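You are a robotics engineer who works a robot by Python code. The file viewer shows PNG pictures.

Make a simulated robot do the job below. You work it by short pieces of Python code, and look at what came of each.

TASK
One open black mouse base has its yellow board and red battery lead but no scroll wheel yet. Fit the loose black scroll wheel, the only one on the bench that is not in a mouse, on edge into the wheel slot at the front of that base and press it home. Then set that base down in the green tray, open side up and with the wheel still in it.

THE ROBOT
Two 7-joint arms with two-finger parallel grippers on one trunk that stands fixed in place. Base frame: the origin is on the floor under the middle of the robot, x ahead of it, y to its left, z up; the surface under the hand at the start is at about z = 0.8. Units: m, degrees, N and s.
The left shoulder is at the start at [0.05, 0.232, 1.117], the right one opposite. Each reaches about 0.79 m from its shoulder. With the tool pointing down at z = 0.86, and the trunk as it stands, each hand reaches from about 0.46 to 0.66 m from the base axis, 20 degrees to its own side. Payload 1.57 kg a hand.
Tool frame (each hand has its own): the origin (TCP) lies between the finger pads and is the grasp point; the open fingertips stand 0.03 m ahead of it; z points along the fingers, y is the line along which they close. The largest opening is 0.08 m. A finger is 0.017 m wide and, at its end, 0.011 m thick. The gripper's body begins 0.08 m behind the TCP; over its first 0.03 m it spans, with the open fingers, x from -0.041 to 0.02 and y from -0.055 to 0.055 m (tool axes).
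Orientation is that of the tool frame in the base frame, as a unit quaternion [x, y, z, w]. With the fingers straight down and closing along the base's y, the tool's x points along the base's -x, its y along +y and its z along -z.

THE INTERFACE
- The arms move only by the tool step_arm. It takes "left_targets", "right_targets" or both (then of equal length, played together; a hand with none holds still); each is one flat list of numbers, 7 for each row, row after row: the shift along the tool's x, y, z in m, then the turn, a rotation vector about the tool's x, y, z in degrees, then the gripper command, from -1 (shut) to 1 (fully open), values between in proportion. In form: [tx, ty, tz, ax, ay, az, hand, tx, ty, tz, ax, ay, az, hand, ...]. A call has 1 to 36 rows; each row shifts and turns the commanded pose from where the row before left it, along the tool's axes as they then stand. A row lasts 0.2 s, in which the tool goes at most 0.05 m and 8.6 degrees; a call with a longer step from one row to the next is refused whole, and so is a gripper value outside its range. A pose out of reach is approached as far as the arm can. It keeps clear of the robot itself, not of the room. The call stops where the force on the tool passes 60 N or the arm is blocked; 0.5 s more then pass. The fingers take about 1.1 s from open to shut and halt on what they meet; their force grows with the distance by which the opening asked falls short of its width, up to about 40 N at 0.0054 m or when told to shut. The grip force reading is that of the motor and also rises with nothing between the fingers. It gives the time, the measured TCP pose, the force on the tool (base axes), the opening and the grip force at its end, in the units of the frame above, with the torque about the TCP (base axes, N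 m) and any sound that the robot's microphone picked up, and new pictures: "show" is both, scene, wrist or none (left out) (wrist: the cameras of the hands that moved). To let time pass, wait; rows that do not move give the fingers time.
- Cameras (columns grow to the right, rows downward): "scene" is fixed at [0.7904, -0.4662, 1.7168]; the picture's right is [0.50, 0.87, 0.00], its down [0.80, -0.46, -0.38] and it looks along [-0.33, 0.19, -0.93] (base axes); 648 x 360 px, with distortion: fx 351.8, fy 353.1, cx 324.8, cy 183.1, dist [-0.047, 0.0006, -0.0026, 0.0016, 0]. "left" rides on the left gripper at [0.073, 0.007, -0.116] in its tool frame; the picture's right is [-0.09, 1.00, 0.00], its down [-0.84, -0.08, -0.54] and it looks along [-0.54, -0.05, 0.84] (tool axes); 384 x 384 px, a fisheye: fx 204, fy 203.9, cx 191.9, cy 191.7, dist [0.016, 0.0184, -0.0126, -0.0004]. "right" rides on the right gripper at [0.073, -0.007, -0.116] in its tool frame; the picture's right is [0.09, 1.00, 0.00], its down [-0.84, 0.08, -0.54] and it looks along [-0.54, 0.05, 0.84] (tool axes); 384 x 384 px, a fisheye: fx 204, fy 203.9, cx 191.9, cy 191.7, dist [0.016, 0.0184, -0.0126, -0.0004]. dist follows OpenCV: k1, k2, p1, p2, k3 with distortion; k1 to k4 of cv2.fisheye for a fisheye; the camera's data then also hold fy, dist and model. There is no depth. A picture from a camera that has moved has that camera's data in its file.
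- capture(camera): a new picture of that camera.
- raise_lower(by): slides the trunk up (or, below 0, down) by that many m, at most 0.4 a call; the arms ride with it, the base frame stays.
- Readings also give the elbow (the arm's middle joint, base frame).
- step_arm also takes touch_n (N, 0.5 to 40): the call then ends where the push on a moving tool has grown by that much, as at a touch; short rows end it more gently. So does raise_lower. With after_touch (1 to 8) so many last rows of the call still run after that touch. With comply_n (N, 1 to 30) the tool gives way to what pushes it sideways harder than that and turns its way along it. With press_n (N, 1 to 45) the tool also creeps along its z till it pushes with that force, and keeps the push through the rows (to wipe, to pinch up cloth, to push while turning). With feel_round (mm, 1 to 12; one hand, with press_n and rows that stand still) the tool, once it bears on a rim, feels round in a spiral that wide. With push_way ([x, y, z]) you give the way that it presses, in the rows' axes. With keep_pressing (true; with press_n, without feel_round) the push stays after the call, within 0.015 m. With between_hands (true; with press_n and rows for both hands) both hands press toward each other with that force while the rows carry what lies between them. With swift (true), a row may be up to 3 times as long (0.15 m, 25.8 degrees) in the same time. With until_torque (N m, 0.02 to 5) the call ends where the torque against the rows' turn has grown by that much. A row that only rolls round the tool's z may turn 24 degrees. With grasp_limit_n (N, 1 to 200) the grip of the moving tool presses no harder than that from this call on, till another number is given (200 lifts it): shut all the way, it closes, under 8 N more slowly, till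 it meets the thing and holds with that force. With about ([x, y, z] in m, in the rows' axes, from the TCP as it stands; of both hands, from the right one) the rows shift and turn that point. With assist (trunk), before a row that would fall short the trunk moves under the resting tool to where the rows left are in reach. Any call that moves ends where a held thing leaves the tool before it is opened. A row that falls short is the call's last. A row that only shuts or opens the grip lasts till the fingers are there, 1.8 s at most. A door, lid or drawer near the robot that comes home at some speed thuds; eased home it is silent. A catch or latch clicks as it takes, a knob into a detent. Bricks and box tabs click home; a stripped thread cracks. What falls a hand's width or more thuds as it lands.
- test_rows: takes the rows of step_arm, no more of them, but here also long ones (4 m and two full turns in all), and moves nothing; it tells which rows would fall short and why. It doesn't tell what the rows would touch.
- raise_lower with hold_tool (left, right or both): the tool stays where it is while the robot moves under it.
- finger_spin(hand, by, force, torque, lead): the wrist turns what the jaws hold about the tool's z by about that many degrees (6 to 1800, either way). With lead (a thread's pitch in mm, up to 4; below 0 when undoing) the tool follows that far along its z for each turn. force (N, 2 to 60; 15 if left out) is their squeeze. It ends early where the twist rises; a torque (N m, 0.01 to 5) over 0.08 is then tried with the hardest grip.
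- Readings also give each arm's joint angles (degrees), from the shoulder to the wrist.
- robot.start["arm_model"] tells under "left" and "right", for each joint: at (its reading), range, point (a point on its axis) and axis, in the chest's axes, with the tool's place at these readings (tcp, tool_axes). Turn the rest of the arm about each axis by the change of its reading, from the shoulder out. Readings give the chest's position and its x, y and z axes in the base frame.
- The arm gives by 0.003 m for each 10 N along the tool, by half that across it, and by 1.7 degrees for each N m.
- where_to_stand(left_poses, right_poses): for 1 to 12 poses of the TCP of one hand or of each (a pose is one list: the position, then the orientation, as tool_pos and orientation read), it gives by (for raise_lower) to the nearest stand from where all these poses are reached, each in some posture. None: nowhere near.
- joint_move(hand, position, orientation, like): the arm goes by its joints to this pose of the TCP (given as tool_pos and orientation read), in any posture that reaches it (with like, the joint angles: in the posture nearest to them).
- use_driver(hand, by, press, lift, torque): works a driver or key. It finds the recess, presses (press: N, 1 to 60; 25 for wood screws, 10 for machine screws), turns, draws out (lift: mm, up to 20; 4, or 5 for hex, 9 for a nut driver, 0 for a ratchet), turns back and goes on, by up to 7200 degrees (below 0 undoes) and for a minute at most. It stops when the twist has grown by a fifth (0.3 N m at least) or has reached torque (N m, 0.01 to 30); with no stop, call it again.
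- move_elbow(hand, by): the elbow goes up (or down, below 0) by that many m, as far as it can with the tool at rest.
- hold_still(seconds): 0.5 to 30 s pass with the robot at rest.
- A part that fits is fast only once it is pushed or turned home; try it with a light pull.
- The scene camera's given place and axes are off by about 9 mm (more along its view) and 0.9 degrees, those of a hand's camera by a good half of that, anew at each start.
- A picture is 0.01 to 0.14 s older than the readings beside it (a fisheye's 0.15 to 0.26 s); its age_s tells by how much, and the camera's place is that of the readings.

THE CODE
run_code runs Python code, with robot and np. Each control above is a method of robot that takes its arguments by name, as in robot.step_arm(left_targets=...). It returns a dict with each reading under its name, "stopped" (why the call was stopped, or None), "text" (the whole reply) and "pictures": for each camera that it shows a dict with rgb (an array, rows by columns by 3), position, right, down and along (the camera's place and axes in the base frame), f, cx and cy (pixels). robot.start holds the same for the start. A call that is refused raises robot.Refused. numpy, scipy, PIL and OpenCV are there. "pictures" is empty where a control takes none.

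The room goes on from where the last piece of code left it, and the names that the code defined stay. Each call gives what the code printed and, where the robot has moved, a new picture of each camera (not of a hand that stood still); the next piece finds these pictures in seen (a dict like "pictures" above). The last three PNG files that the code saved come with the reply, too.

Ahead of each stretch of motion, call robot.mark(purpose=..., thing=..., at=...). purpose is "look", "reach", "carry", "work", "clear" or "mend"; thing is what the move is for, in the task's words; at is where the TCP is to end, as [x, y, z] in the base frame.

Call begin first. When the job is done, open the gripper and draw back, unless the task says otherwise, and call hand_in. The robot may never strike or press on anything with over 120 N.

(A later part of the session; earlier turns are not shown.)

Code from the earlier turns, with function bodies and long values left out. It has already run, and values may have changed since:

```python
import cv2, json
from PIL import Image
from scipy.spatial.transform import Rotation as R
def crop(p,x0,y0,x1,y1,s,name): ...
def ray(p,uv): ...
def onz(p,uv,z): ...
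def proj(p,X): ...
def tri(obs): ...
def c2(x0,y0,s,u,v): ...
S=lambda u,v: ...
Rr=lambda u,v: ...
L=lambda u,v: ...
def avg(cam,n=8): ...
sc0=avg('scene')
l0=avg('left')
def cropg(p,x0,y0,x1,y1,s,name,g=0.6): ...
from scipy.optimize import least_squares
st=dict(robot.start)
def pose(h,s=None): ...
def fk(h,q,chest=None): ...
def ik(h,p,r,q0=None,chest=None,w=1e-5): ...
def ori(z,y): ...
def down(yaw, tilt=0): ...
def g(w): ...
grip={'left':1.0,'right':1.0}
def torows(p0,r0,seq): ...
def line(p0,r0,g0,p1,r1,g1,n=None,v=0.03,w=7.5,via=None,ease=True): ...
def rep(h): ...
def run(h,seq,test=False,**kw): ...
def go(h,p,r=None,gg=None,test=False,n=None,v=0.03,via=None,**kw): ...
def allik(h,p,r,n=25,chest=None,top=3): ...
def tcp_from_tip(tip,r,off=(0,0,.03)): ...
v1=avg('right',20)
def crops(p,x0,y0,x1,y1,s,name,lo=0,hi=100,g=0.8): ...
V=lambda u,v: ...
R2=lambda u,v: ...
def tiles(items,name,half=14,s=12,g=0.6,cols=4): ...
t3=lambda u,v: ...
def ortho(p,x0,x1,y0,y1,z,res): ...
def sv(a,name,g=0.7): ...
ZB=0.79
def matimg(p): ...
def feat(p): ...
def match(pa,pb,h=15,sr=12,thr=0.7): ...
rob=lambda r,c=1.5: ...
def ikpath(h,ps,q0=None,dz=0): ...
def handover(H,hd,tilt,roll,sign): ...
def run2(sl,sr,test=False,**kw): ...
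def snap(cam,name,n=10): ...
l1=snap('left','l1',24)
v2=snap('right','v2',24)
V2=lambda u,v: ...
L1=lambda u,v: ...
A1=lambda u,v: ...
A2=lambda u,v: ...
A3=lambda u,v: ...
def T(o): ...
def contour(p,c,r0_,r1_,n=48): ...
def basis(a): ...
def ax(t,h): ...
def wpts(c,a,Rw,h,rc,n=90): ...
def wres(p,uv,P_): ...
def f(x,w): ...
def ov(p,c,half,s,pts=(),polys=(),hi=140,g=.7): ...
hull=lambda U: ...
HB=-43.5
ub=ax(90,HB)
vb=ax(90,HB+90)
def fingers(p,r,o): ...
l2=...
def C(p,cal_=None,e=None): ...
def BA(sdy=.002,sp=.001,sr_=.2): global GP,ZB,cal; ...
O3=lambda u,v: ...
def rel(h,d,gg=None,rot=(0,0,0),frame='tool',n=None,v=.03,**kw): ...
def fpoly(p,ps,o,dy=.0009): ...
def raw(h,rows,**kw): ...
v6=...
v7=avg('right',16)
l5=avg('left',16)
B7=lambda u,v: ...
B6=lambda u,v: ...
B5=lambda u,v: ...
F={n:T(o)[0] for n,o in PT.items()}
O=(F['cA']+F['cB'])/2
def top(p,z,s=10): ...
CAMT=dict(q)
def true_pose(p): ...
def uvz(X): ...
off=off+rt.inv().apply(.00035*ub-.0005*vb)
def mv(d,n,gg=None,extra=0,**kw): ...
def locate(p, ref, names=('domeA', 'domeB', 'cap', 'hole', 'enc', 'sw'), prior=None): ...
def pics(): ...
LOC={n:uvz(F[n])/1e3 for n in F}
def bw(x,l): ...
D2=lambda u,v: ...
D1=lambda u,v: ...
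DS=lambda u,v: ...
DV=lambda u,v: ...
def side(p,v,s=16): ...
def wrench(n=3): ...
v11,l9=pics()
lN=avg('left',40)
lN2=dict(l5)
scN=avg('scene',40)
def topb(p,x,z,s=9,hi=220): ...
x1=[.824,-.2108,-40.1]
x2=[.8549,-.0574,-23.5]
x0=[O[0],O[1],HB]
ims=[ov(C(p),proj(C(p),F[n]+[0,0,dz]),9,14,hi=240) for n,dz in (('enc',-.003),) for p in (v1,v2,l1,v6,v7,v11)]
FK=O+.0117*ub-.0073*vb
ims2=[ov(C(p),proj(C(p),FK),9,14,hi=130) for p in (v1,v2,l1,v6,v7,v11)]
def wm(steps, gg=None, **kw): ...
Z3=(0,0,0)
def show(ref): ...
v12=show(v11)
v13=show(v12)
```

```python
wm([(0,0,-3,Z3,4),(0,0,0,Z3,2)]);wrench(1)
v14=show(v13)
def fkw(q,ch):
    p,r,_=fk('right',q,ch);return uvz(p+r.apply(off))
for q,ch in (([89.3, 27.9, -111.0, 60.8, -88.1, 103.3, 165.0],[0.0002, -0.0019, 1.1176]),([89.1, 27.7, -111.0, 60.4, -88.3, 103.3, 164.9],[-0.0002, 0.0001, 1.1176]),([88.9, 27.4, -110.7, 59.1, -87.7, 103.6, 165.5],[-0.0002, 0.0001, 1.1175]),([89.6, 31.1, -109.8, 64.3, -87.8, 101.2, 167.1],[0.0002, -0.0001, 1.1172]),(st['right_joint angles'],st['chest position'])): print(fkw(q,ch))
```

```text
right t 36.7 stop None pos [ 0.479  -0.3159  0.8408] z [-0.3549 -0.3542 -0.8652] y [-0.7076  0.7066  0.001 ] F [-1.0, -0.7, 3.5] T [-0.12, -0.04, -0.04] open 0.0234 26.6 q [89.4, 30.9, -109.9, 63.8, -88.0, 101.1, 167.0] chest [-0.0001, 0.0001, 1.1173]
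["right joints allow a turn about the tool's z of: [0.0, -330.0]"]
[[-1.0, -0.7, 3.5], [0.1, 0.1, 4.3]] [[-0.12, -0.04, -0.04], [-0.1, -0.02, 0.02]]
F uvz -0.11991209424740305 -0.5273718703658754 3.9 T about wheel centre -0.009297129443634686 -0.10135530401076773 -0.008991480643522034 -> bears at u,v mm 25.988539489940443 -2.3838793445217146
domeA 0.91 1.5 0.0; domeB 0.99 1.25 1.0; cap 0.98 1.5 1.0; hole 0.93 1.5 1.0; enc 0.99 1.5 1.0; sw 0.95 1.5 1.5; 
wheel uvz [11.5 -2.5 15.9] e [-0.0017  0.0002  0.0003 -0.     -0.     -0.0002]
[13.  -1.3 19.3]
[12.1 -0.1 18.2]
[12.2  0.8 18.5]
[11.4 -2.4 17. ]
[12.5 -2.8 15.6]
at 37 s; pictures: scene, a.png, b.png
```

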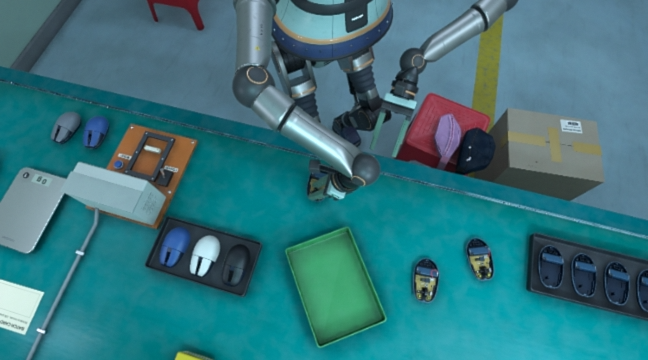

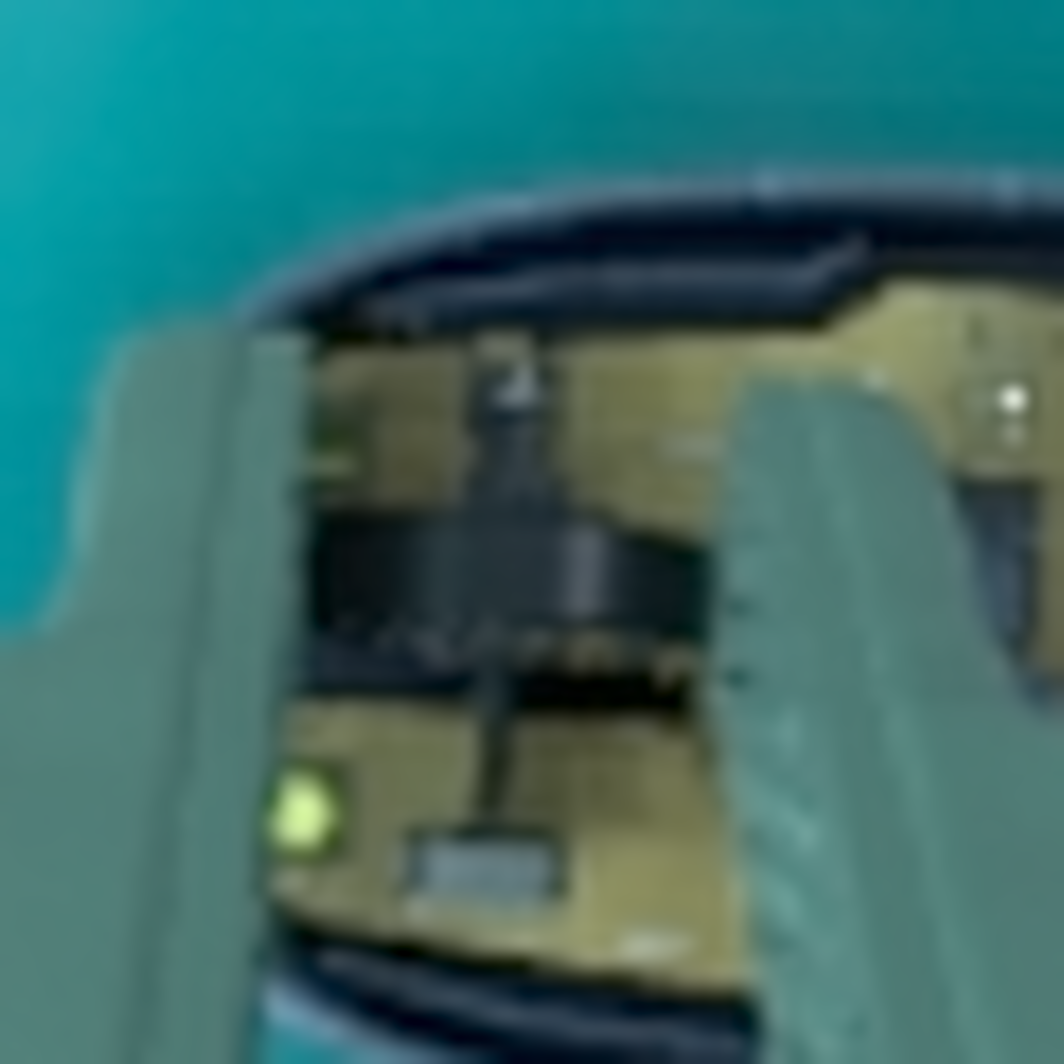

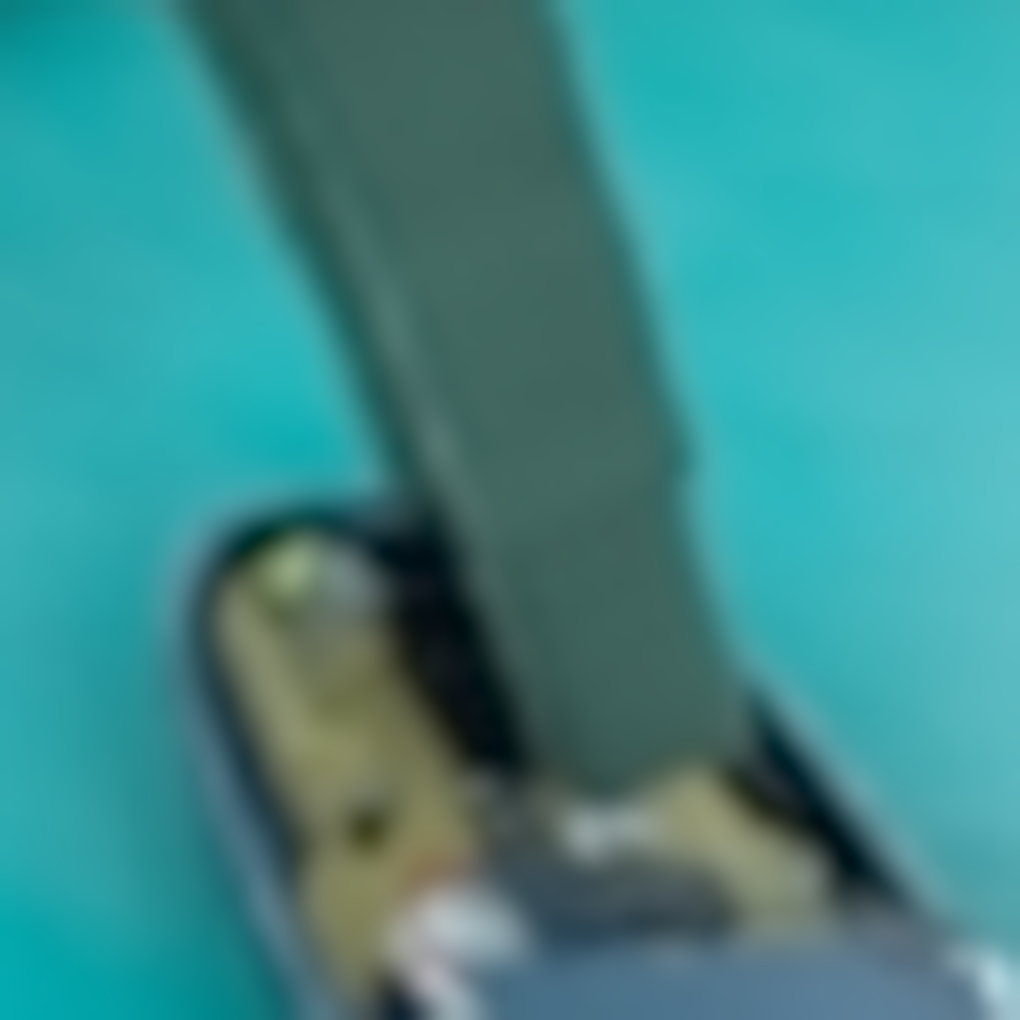

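```python
p,r=pose('right');w=p+r.apply(off);r2=R.from_rotvec(-6*vb,degrees=True)*r
print(ik('right',w-r2.apply(off),r2))
t=robot.test_rows(right_targets=torows(p,r,[(w-r2.apply(off)-[0,0,.002],r2,-1)]))['text'];print(t)
if 'every row' in t:
    wm([(0,0,.8,(0,-1.5,0),1),(0,0,-1.3,(0,-4.5,0),4),(0,0,-1.,Z3,2),(0,0,0,Z3,2)]);wrench(1)
    v15=show(v14);print(fkw(st['right_joint angles'],st['chest position']))
```

```text
(array([ 106.4323,   20.718 , -144.999 ,   69.8729,  -65.0083,   81.6161,
        170.    ]), np.float64(0.0007570232990183712))
every row is in reach
right t 39.1 stop None pos [ 0.4773 -0.3135  0.8395] z [-0.2941 -0.4181 -0.8595] y [-0.7037  0.7032 -0.1013] F [-0.4, -0.1, 6.5] T [-0.01, 0.13, 0.01] open 0.0234 26.8 q [102.1, 24.6, -135.2, 69.5, -73.4, 87.0, 172.4] chest [0.0004, 0.0004, 1.1184]
["right joints allow a turn about the tool's z of: [0.0, -340.0]"]
[[-0.4, -0.1, 6.5], [0.1, -0.8, 7.0]] [[-0.01, 0.13, 0.01], [-0.02, 0.1, 0.02]]
F uvz 0.2009534034103465 -0.42967165330959217 6.75 T about wheel centre -0.015171759467114609 0.09408090901969218 0.0141070690998519 -> bears at u,v mm -13.937912447361805 -2.2476680692021644
domeA 0.92 1.0 2.5; domeB 0.98 0.75 2.25; cap 0.93 0.75 2.0; hole 0.93 1.25 1.5; enc 0.92 -0.25 2.0; sw 0.86 1.5 2.0; 
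wheel uvz [11.2 -2.4 15.1] e [-0.0021 -0.0008  0.0001  0.0003  0.0002 -0.0039]
[11.8 -0.9 15.7]
at 40 s; pictures: scene, right, a.png, b.png
```

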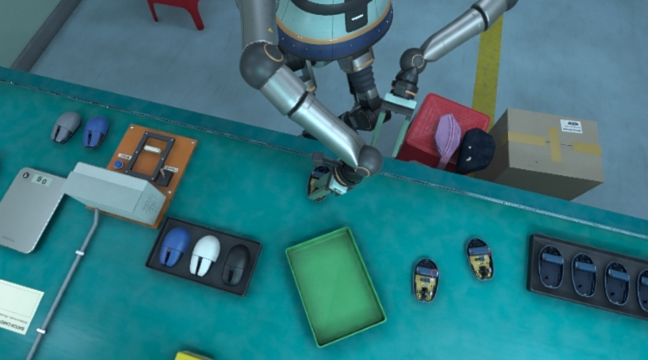

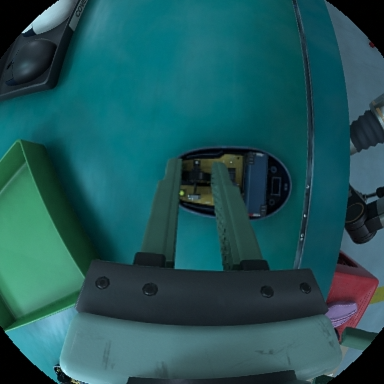

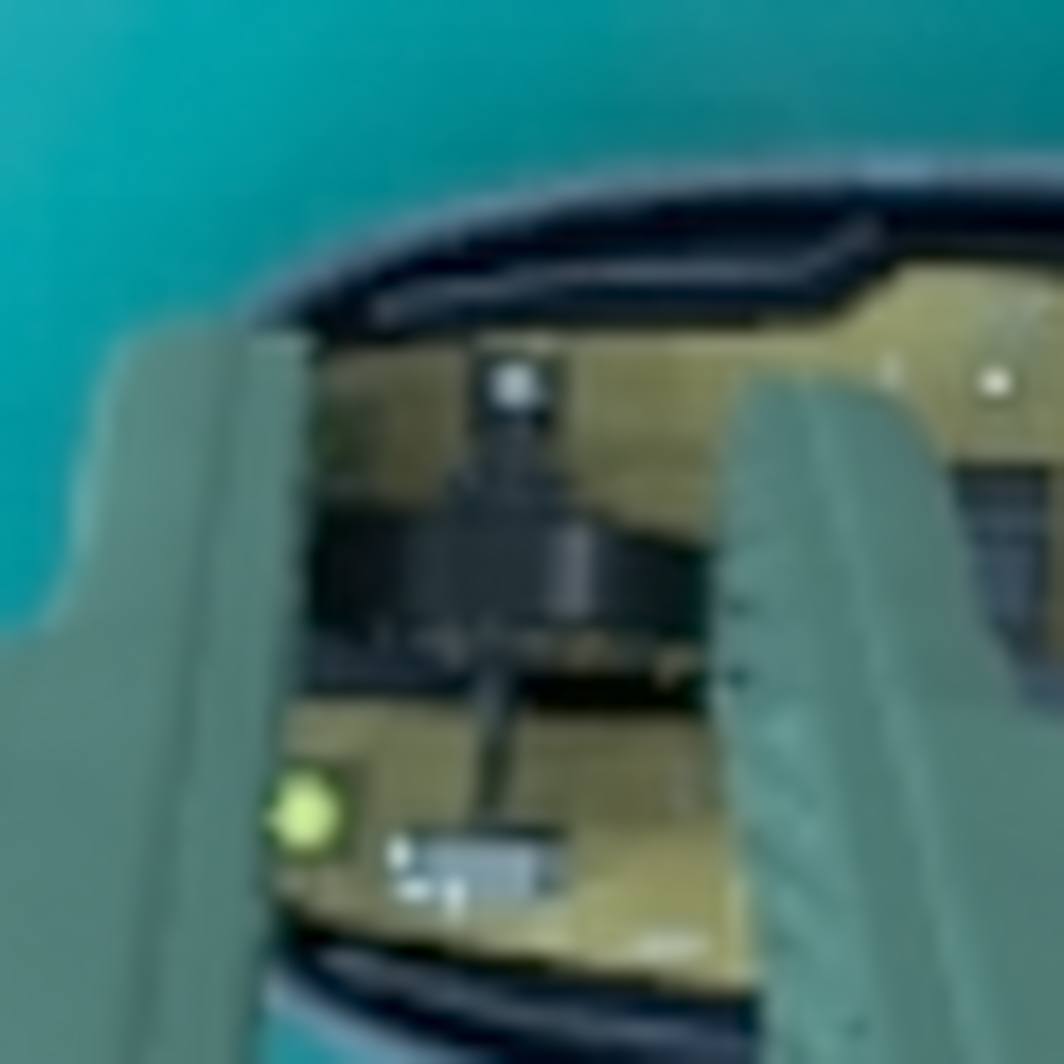

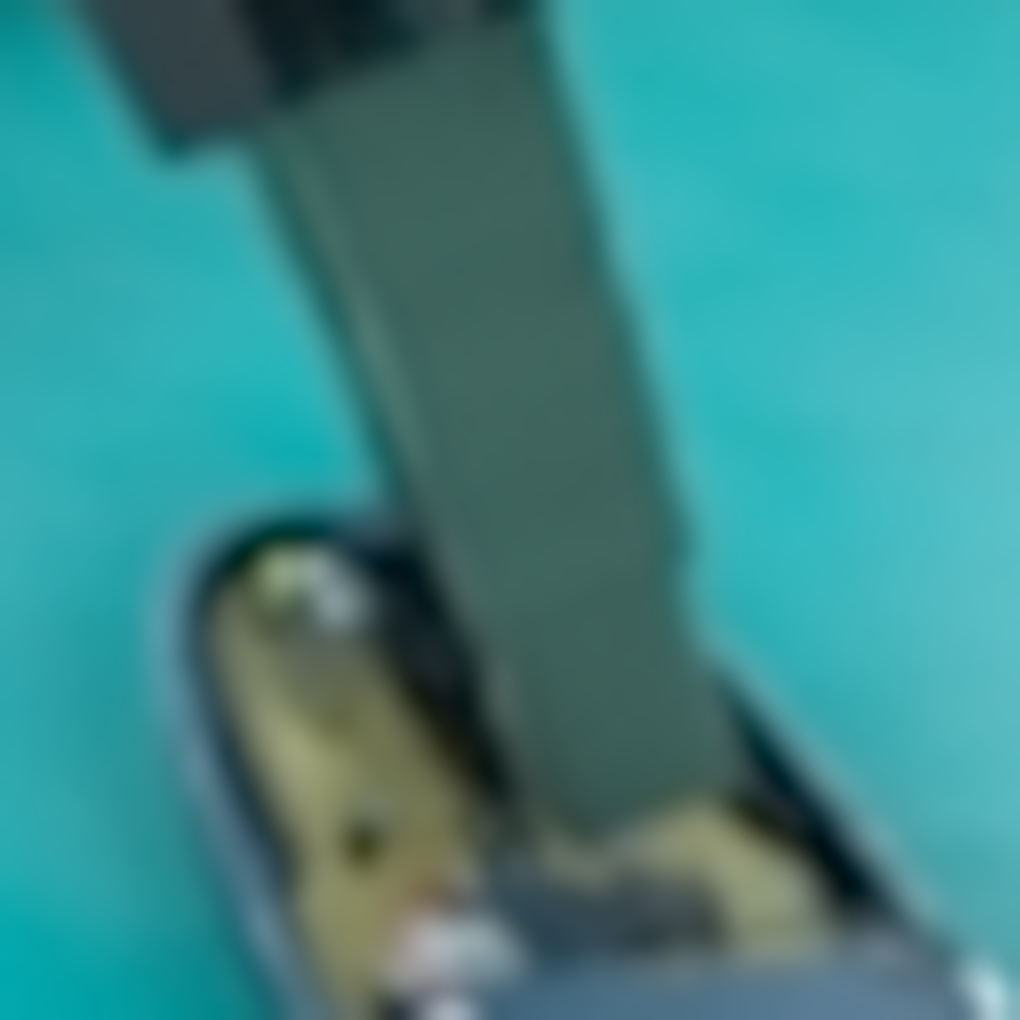

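```python
wm([(.3,0,1.3,(0,1.2,0),2),(0,.5,0,(-3,0,0),3),(0,2.2,0,Z3,4),(0,0,0,Z3,2)]);wrench(0)
v16=show(v15);print(fkw(st['right_joint angles'],st['chest position']))
```

```text
right t 42.0 stop None pos [ 0.4791 -0.3121  0.8383] z [-0.3409 -0.4386 -0.8315] y [-0.7084  0.7013 -0.0795] F [-2.3, -0.8, 2.8] T [-0.05, 0.07, -0.07] open 0.0234 27.1 q [97.0, 24.4, -128.1, 64.3, -77.9, 94.0, 170.4] chest [0.0005, 0.0002, 1.1185]
["right joints allow a turn about the tool's z of: [0.0, -340.0]"]
[[-2.3, -0.8, 2.8]] [[-0.05, 0.07, -0.07]]
F uvz -1.117677392773258 -2.1635150209054643 2.8 T about wheel centre -0.0007526789397099909 -0.006166198643775033 -0.053993541293794495 -> bears at u,v mm 2.202213801348226 -0.2688139070392825
domeA 0.95 2.25 1.75; domeB 0.99 1.75 2.75; cap 0.96 2.25 2.5; hole 0.93 2.5 2.5; enc 0.91 0.25 2.5; sw 0.98 2.0 2.75; 
wheel uvz [11.2 -2.  14.2] e [-0.0033 -0.0004  0.0007  0.0004  0.0002 -0.0015]
[12.3 -0.5 15.2]
at 42 s; pictures: scene, right, a.png, b.png
```

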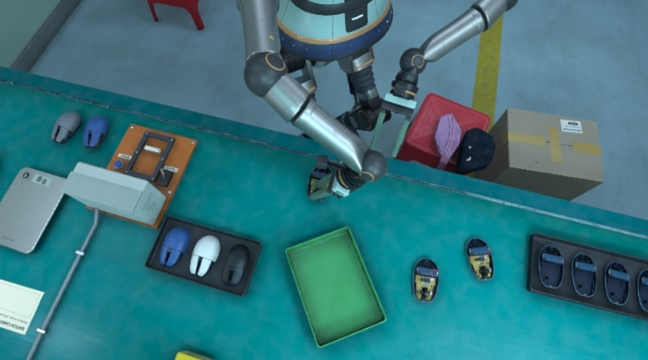

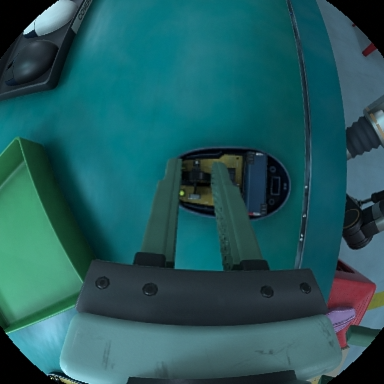

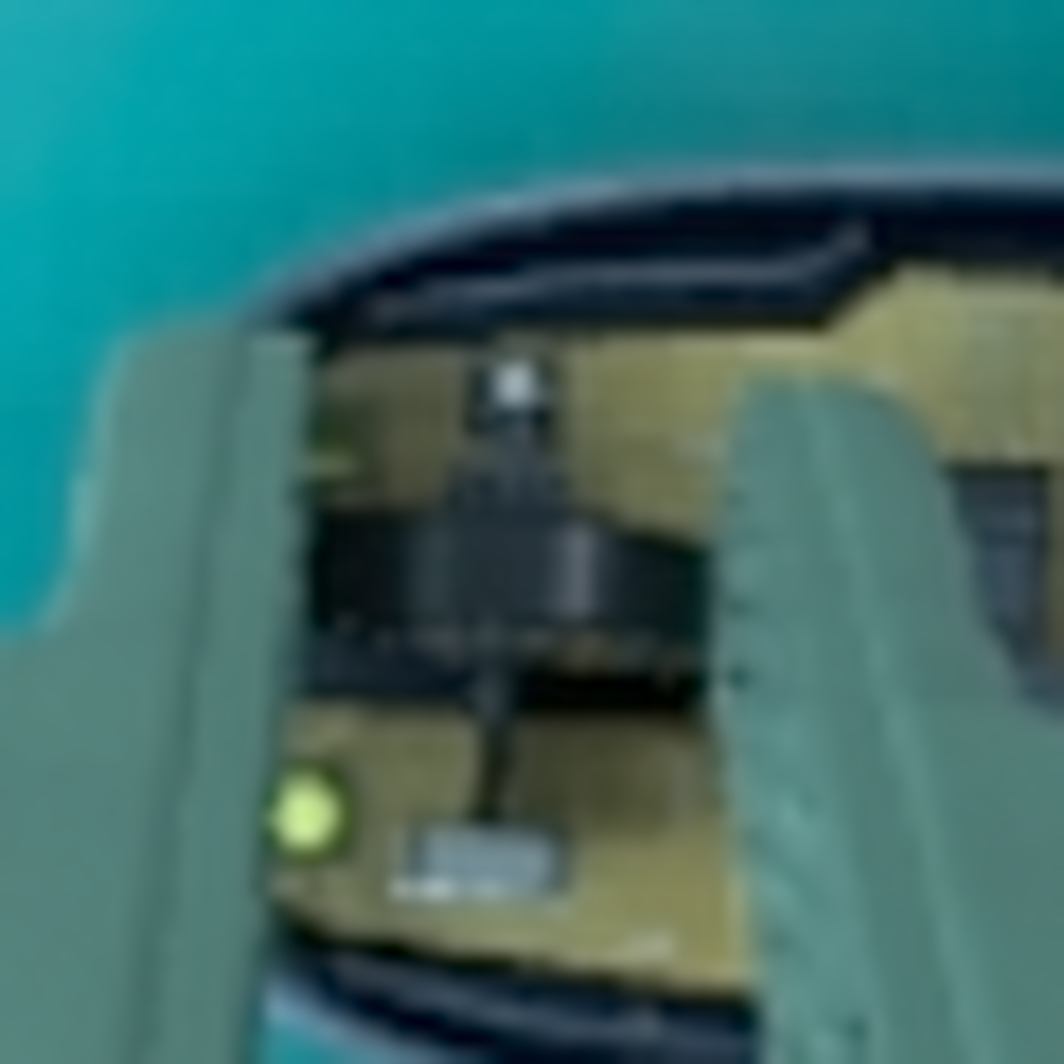

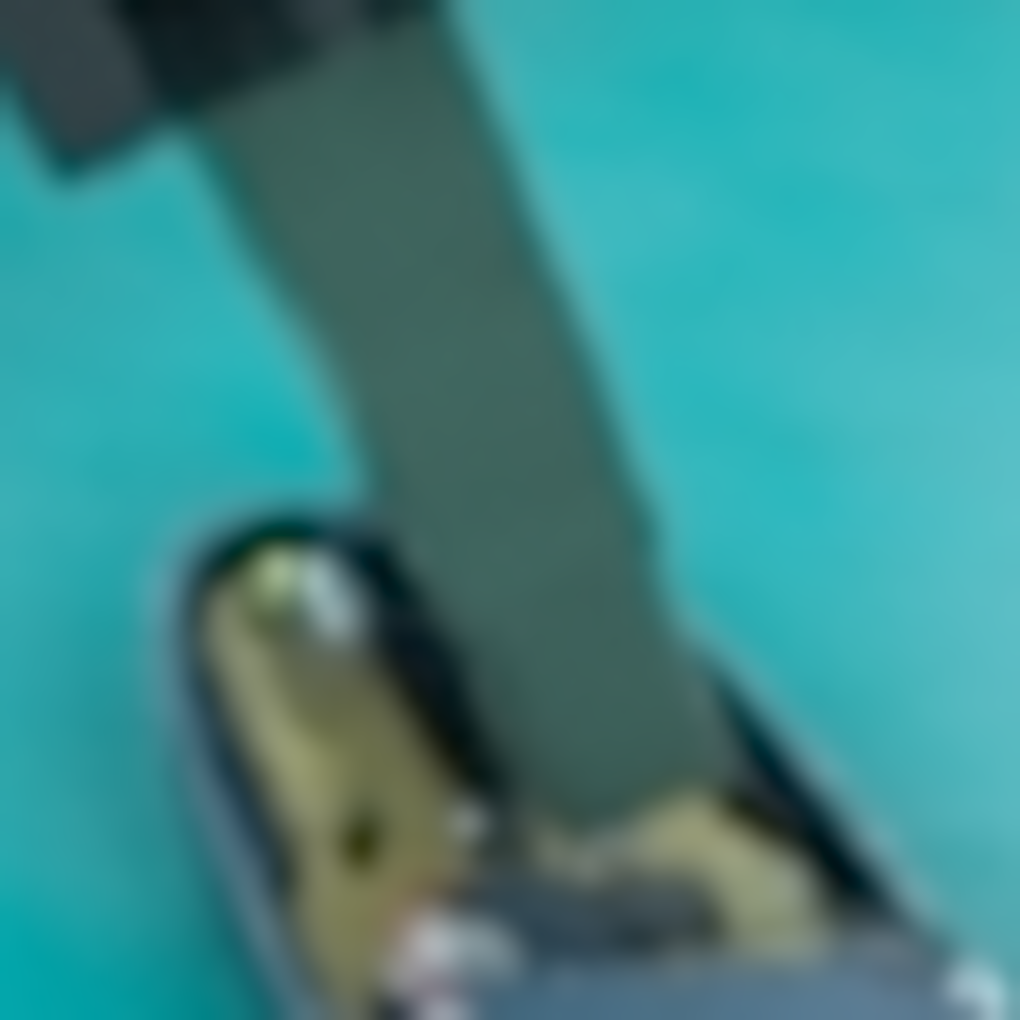

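```python
robot.mark(purpose='clear',thing='scroll wheel standing in the wheel slot',at=(pose('right')[0]+[0,0,.025]).tolist())
wm([(0,-.4,1.0,Z3,1)])
raw('right',[[0]*6+[g(.028)]])
wm([(0,0,3,Z3,2),(0,0,23,Z3,3)])
v17,l10=pics();locate(v17,v7)
crops(v17,160,135,236,211,14,'a.png',0,220,.7);crops(l10,251,59,311,119,17,'b.png',0,200,.7)
```

```text
right t 42.5 stop None pos [ 0.48   -0.3117  0.8388] z [-0.3401 -0.4364 -0.833 ] y [-0.7081  0.7017 -0.0785] F [-1.4, -1.1, 1.2] T [-0.06, 0.04, -0.01] open 0.0234 26.9 q [97.0, 24.3, -128.0, 64.3, -77.9, 94.0, 170.4] chest [0.0009, 0.0002, 1.1184]
["right joints allow a turn about the tool's z of: [0.0, -340.0]"]
right t 43.1 stop None pos [ 0.4796 -0.3115  0.8389] z [-0.3364 -0.4356 -0.8349] y [-0.7095  0.7002 -0.0795] F [-0.5, -0.4, -0.2] T [-0.01, -0.04, -0.02] open 0.0277 0.0 q [97.0, 24.3, -127.9, 64.2, -78.0, 94.0, 170.3] chest [0.0009, 0.0002, 1.1185]
["right joints allow a turn about the tool's z of: [0.0, -340.0]"]
right t 44.5 stop None pos [ 0.4798 -0.3118  0.866 ] z [-0.3351 -0.4379 -0.8342] y [-0.7116  0.6979 -0.0805] F [0.5, -0.4, 0.3] T [0.01, 0.03, 0.0] open 0.0277 0.1 q [100.2, 25.5, -127.2, 66.4, -77.4, 96.5, 170.3] chest [0.0008, 0.0002, 1.1185]
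["right joints allow a turn about the tool's z of: [0.0, -340.0]"]
domeA 0.94 1.75 3.25; domeB 0.72 1.5 3.25; cap 0.56 -0.75 2.5; hole 0.98 1.5 1.0; enc 0.77 2.25 0.5; sw 0.91 1.0 1.75; 
wheel uvz [10.7 -0.4 40.5] e [-0.0018  0.0004  0.0001 -0.0004  0.0003  0.0009]
at 44 s; pictures: scene, right, a.png, b.png
```

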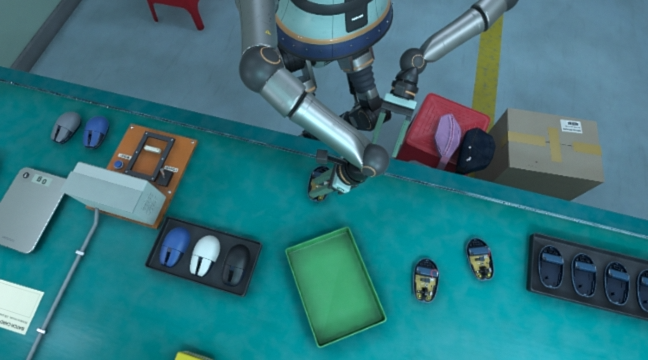

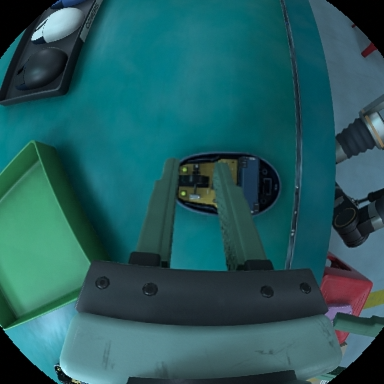

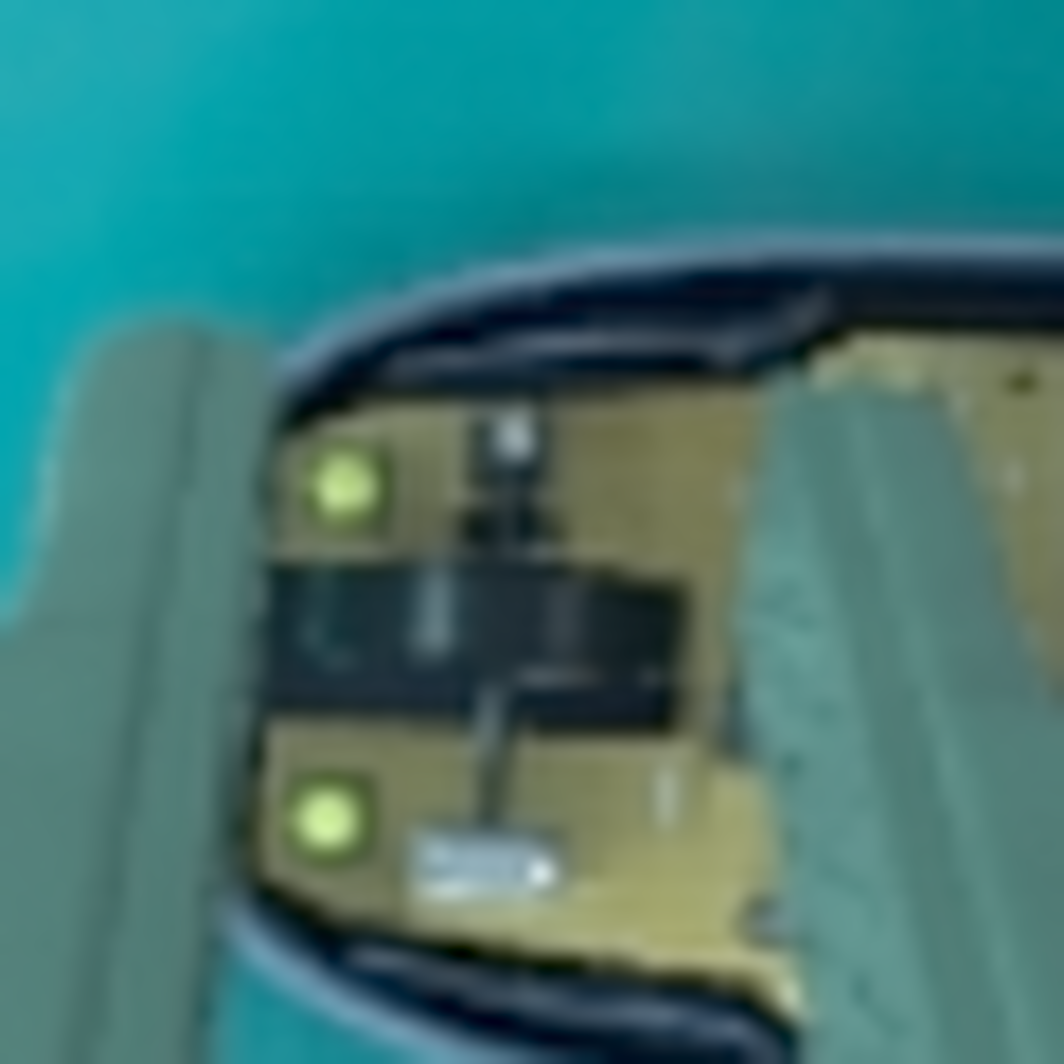

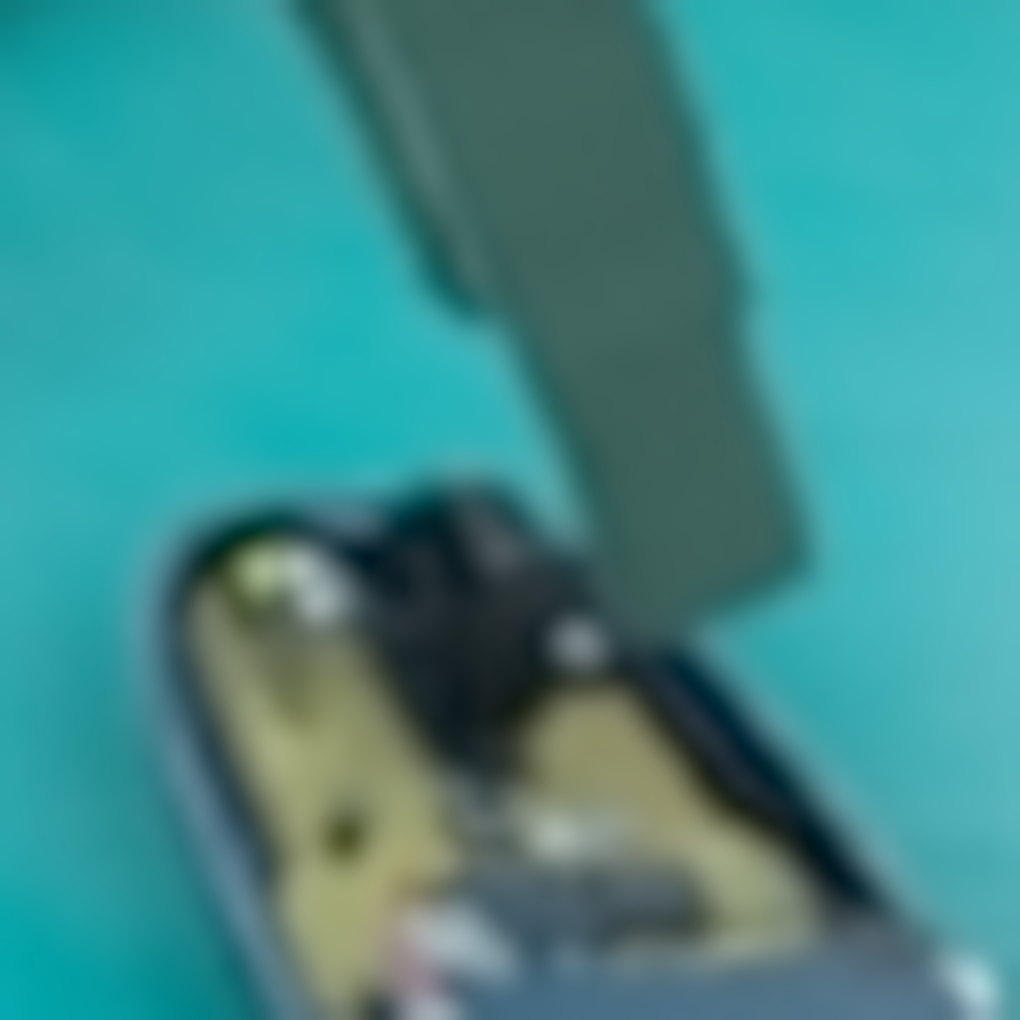

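```python
q17=C(v17,None,np.zeros(6))
wc=onz(q17,B7(503,622),ZB+.0145);dA,dB=onz(q17,[B7(345,487),B7(328,820)],ZB+.011)
d=dB-dA;print(uvz(wc),uvz(dA),uvz(dB),np.degrees(np.arctan2(d[1],d[0]))-90)
rf=down(HB+180);pf=wc+[0,0,.012+.008+.03]
robot.mark(purpose='reach',thing='scroll wheel in the wheel slot, to press it home',at=(wc+[0,0,.036]).tolist())
p0,r0_=pose('right');o0=np.array([0,0,.03])
seq=[(p-r.apply(o0),r,gg) for p,r,gg in line(p0+r0_.apply(o0),r0_,grip['right'],pf+rf.apply(o0),rf,g(.018),n=16,via=[wc+[0,0,.035]])]
run('right',seq)
v18,l11=pics();crops(v18,155,125,245,215,12,'a.png',0,220,.7);crops(l11,251,59,311,119,17,'b.png',0,200,.7)
```

```text
[12.7  1.3 14.5] [24.2 -7.6 11. ] [24.  15.4 11. ] -42.98423850397699
right t 48.0 stop None pos [ 0.4767 -0.3199  0.8617] z [ 0.0019 -0.0007 -1.    ] y [-0.6921 -0.7218 -0.0007] F [-0.8, 0.3, 0.0] T [-0.02, 0.02, 0.0] open 0.0183 0.1 q [104.1, 52.8, -118.8, 90.5, -81.5, 72.5, 78.1] chest [0.0004, 0.0, 1.117]
at 48 s; pictures: scene, right, a.png, b.png
```

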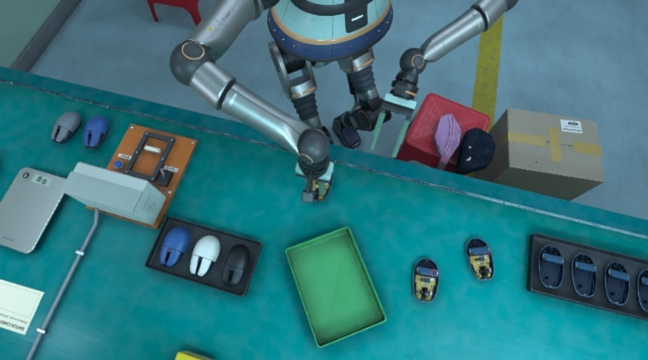

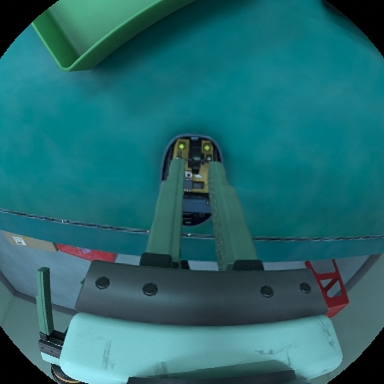

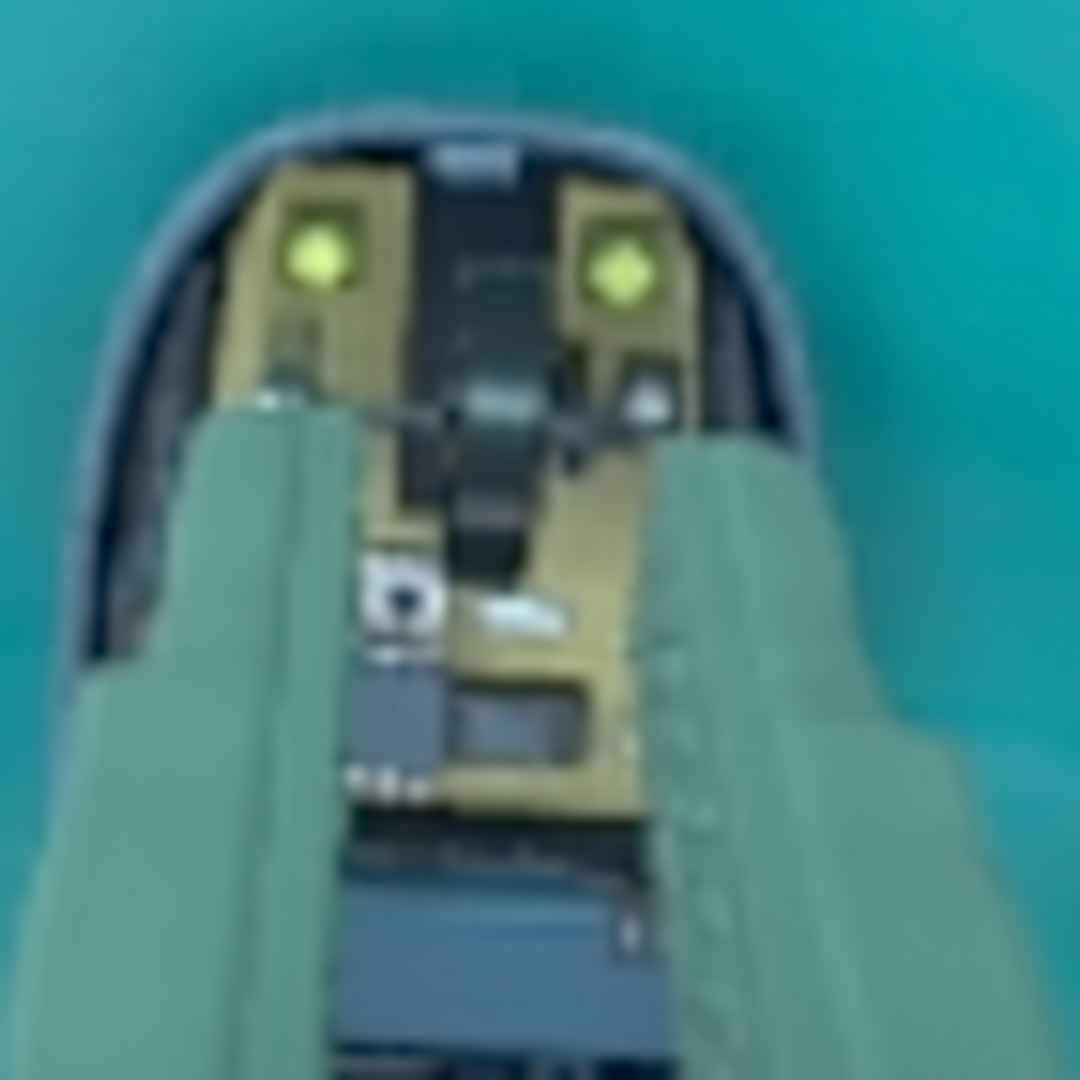

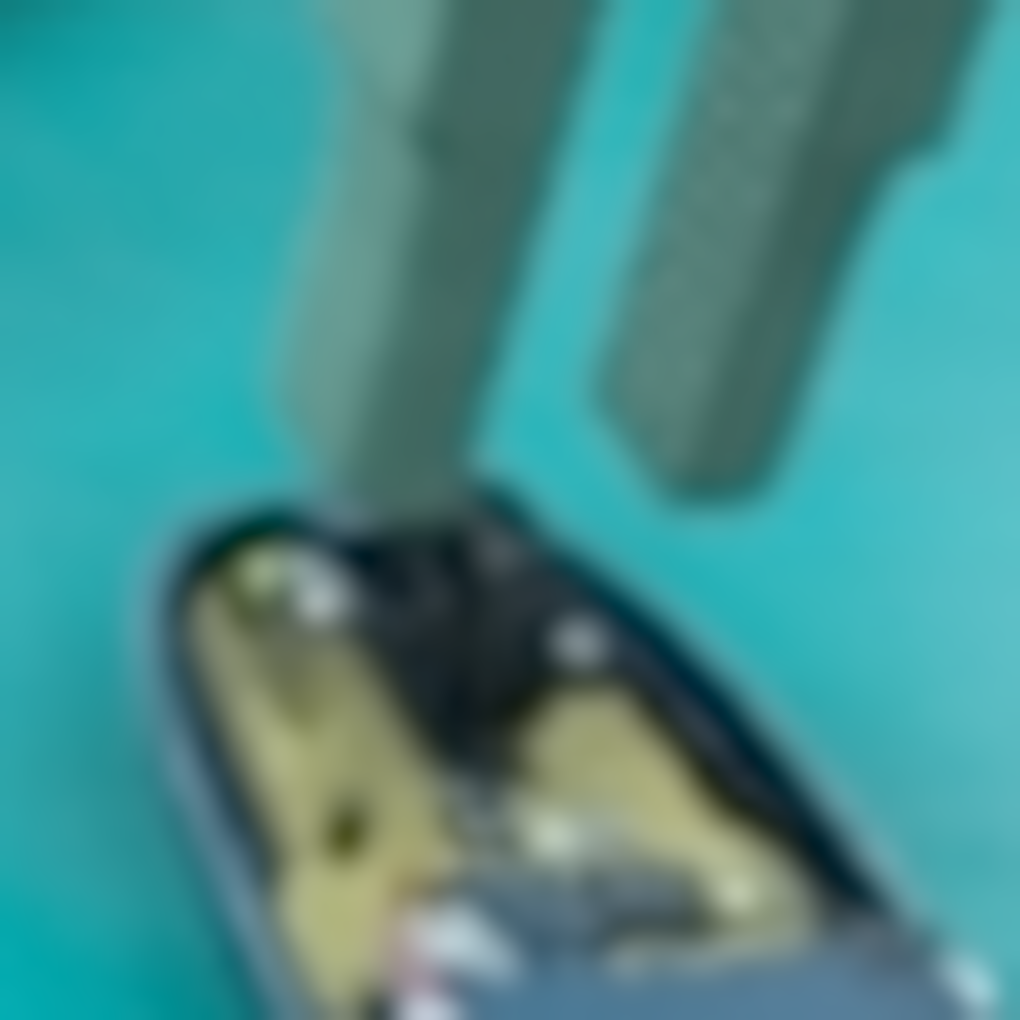

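```python
B18=lambda u,v:c2(155,125,12,u,v)
def tool_pt(uv,z):
    d=ray(CAMT,uv);return CAMT['position']+d*(z-CAMT['position'][2])/d[2]
def pnp(obs,x0):
    # base frame (u,v,z) -> tool frame
    def f(x):
        Rb=x0[1]*R.from_rotvec(x[3:]);return np.concatenate([(proj(CAMT,Rb.apply(LOC[n])+x[:3])-uv)/.3 for n,uv in obs.items()]+[x[3:5]/np.radians(.3),[(x[2]-x0[0][2])/.001]])
    s=least_squares(f,np.r_[x0[0],0,0,0],x_scale=.001);return s.x[:3],x0[1]*R.from_rotvec(s.x[3:]),s
pt,rt=pose('right');Rb0=rt.inv()*R.from_euler('z',HB,degrees=True);t0=rt.inv().apply(np.array([O[0],O[1],ZB])-pt)
tb,Rb,s=pnp({'domeA':B18(622,272),'domeB':B18(318,258),'sw':B18(648,404),'screw':B18(404,598),'tab':B18(474,163),'cB':B18(397,508)},(t0,Rb0));print(s.fun.round(1),np.degrees(s.x[3:]))
zc=(Rb.apply([.0118,-.002,.0145])+tb)[2];wt=tool_pt(B18(501,420),zc);print('wheel tool',wt,'in base',Rb.inv().apply(wt-tb),fk('right',st['right_joint angles'])[0])
d=np.array([wt[0],wt[1]+.0003,zc-.03-.0068]);print(d)
raw('right',[list(d/4)+[0,0,0,g(.014)]]*4,touch_n=3)
v19,l12=pics();crops(v19,155,125,245,215,12,'a.png',0,220,.7);crops(l12,251,59,311,119,17,'b.png',0,200,.7)
```

```text
[-0.3  0.9 -0.1 -0.6 -0.6 -0.  -0.1  0.2  0.  -0.7  1.2  0.3  0.2 -0.1
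  0. ] [ 0.0533 -0.0368  2.8617]
wheel tool [0.0004 0.0004 0.0485] in base [ 0.0118 -0.0024  0.0145] [ 0.4765 -0.3195  0.8622]
[0.0004 0.0007 0.0117]
right t 49.2 stop None pos [ 0.4749 -0.3195  0.8506] z [ 0.0019 -0.0007 -1.    ] y [-0.6921 -0.7218 -0.0007] F [0.6, 0.4, -0.1] T [0.0, -0.01, 0.0] open 0.0134 0.1 q [102.8, 52.7, -119.1, 90.5, -82.3, 71.2, 78.4] chest [0.0003, -0.0001, 1.117]
["right joints allow a turn about the tool's z of: [90.0, -250.0]"]
at 49 s; pictures: scene, right, a.png, b.png
```

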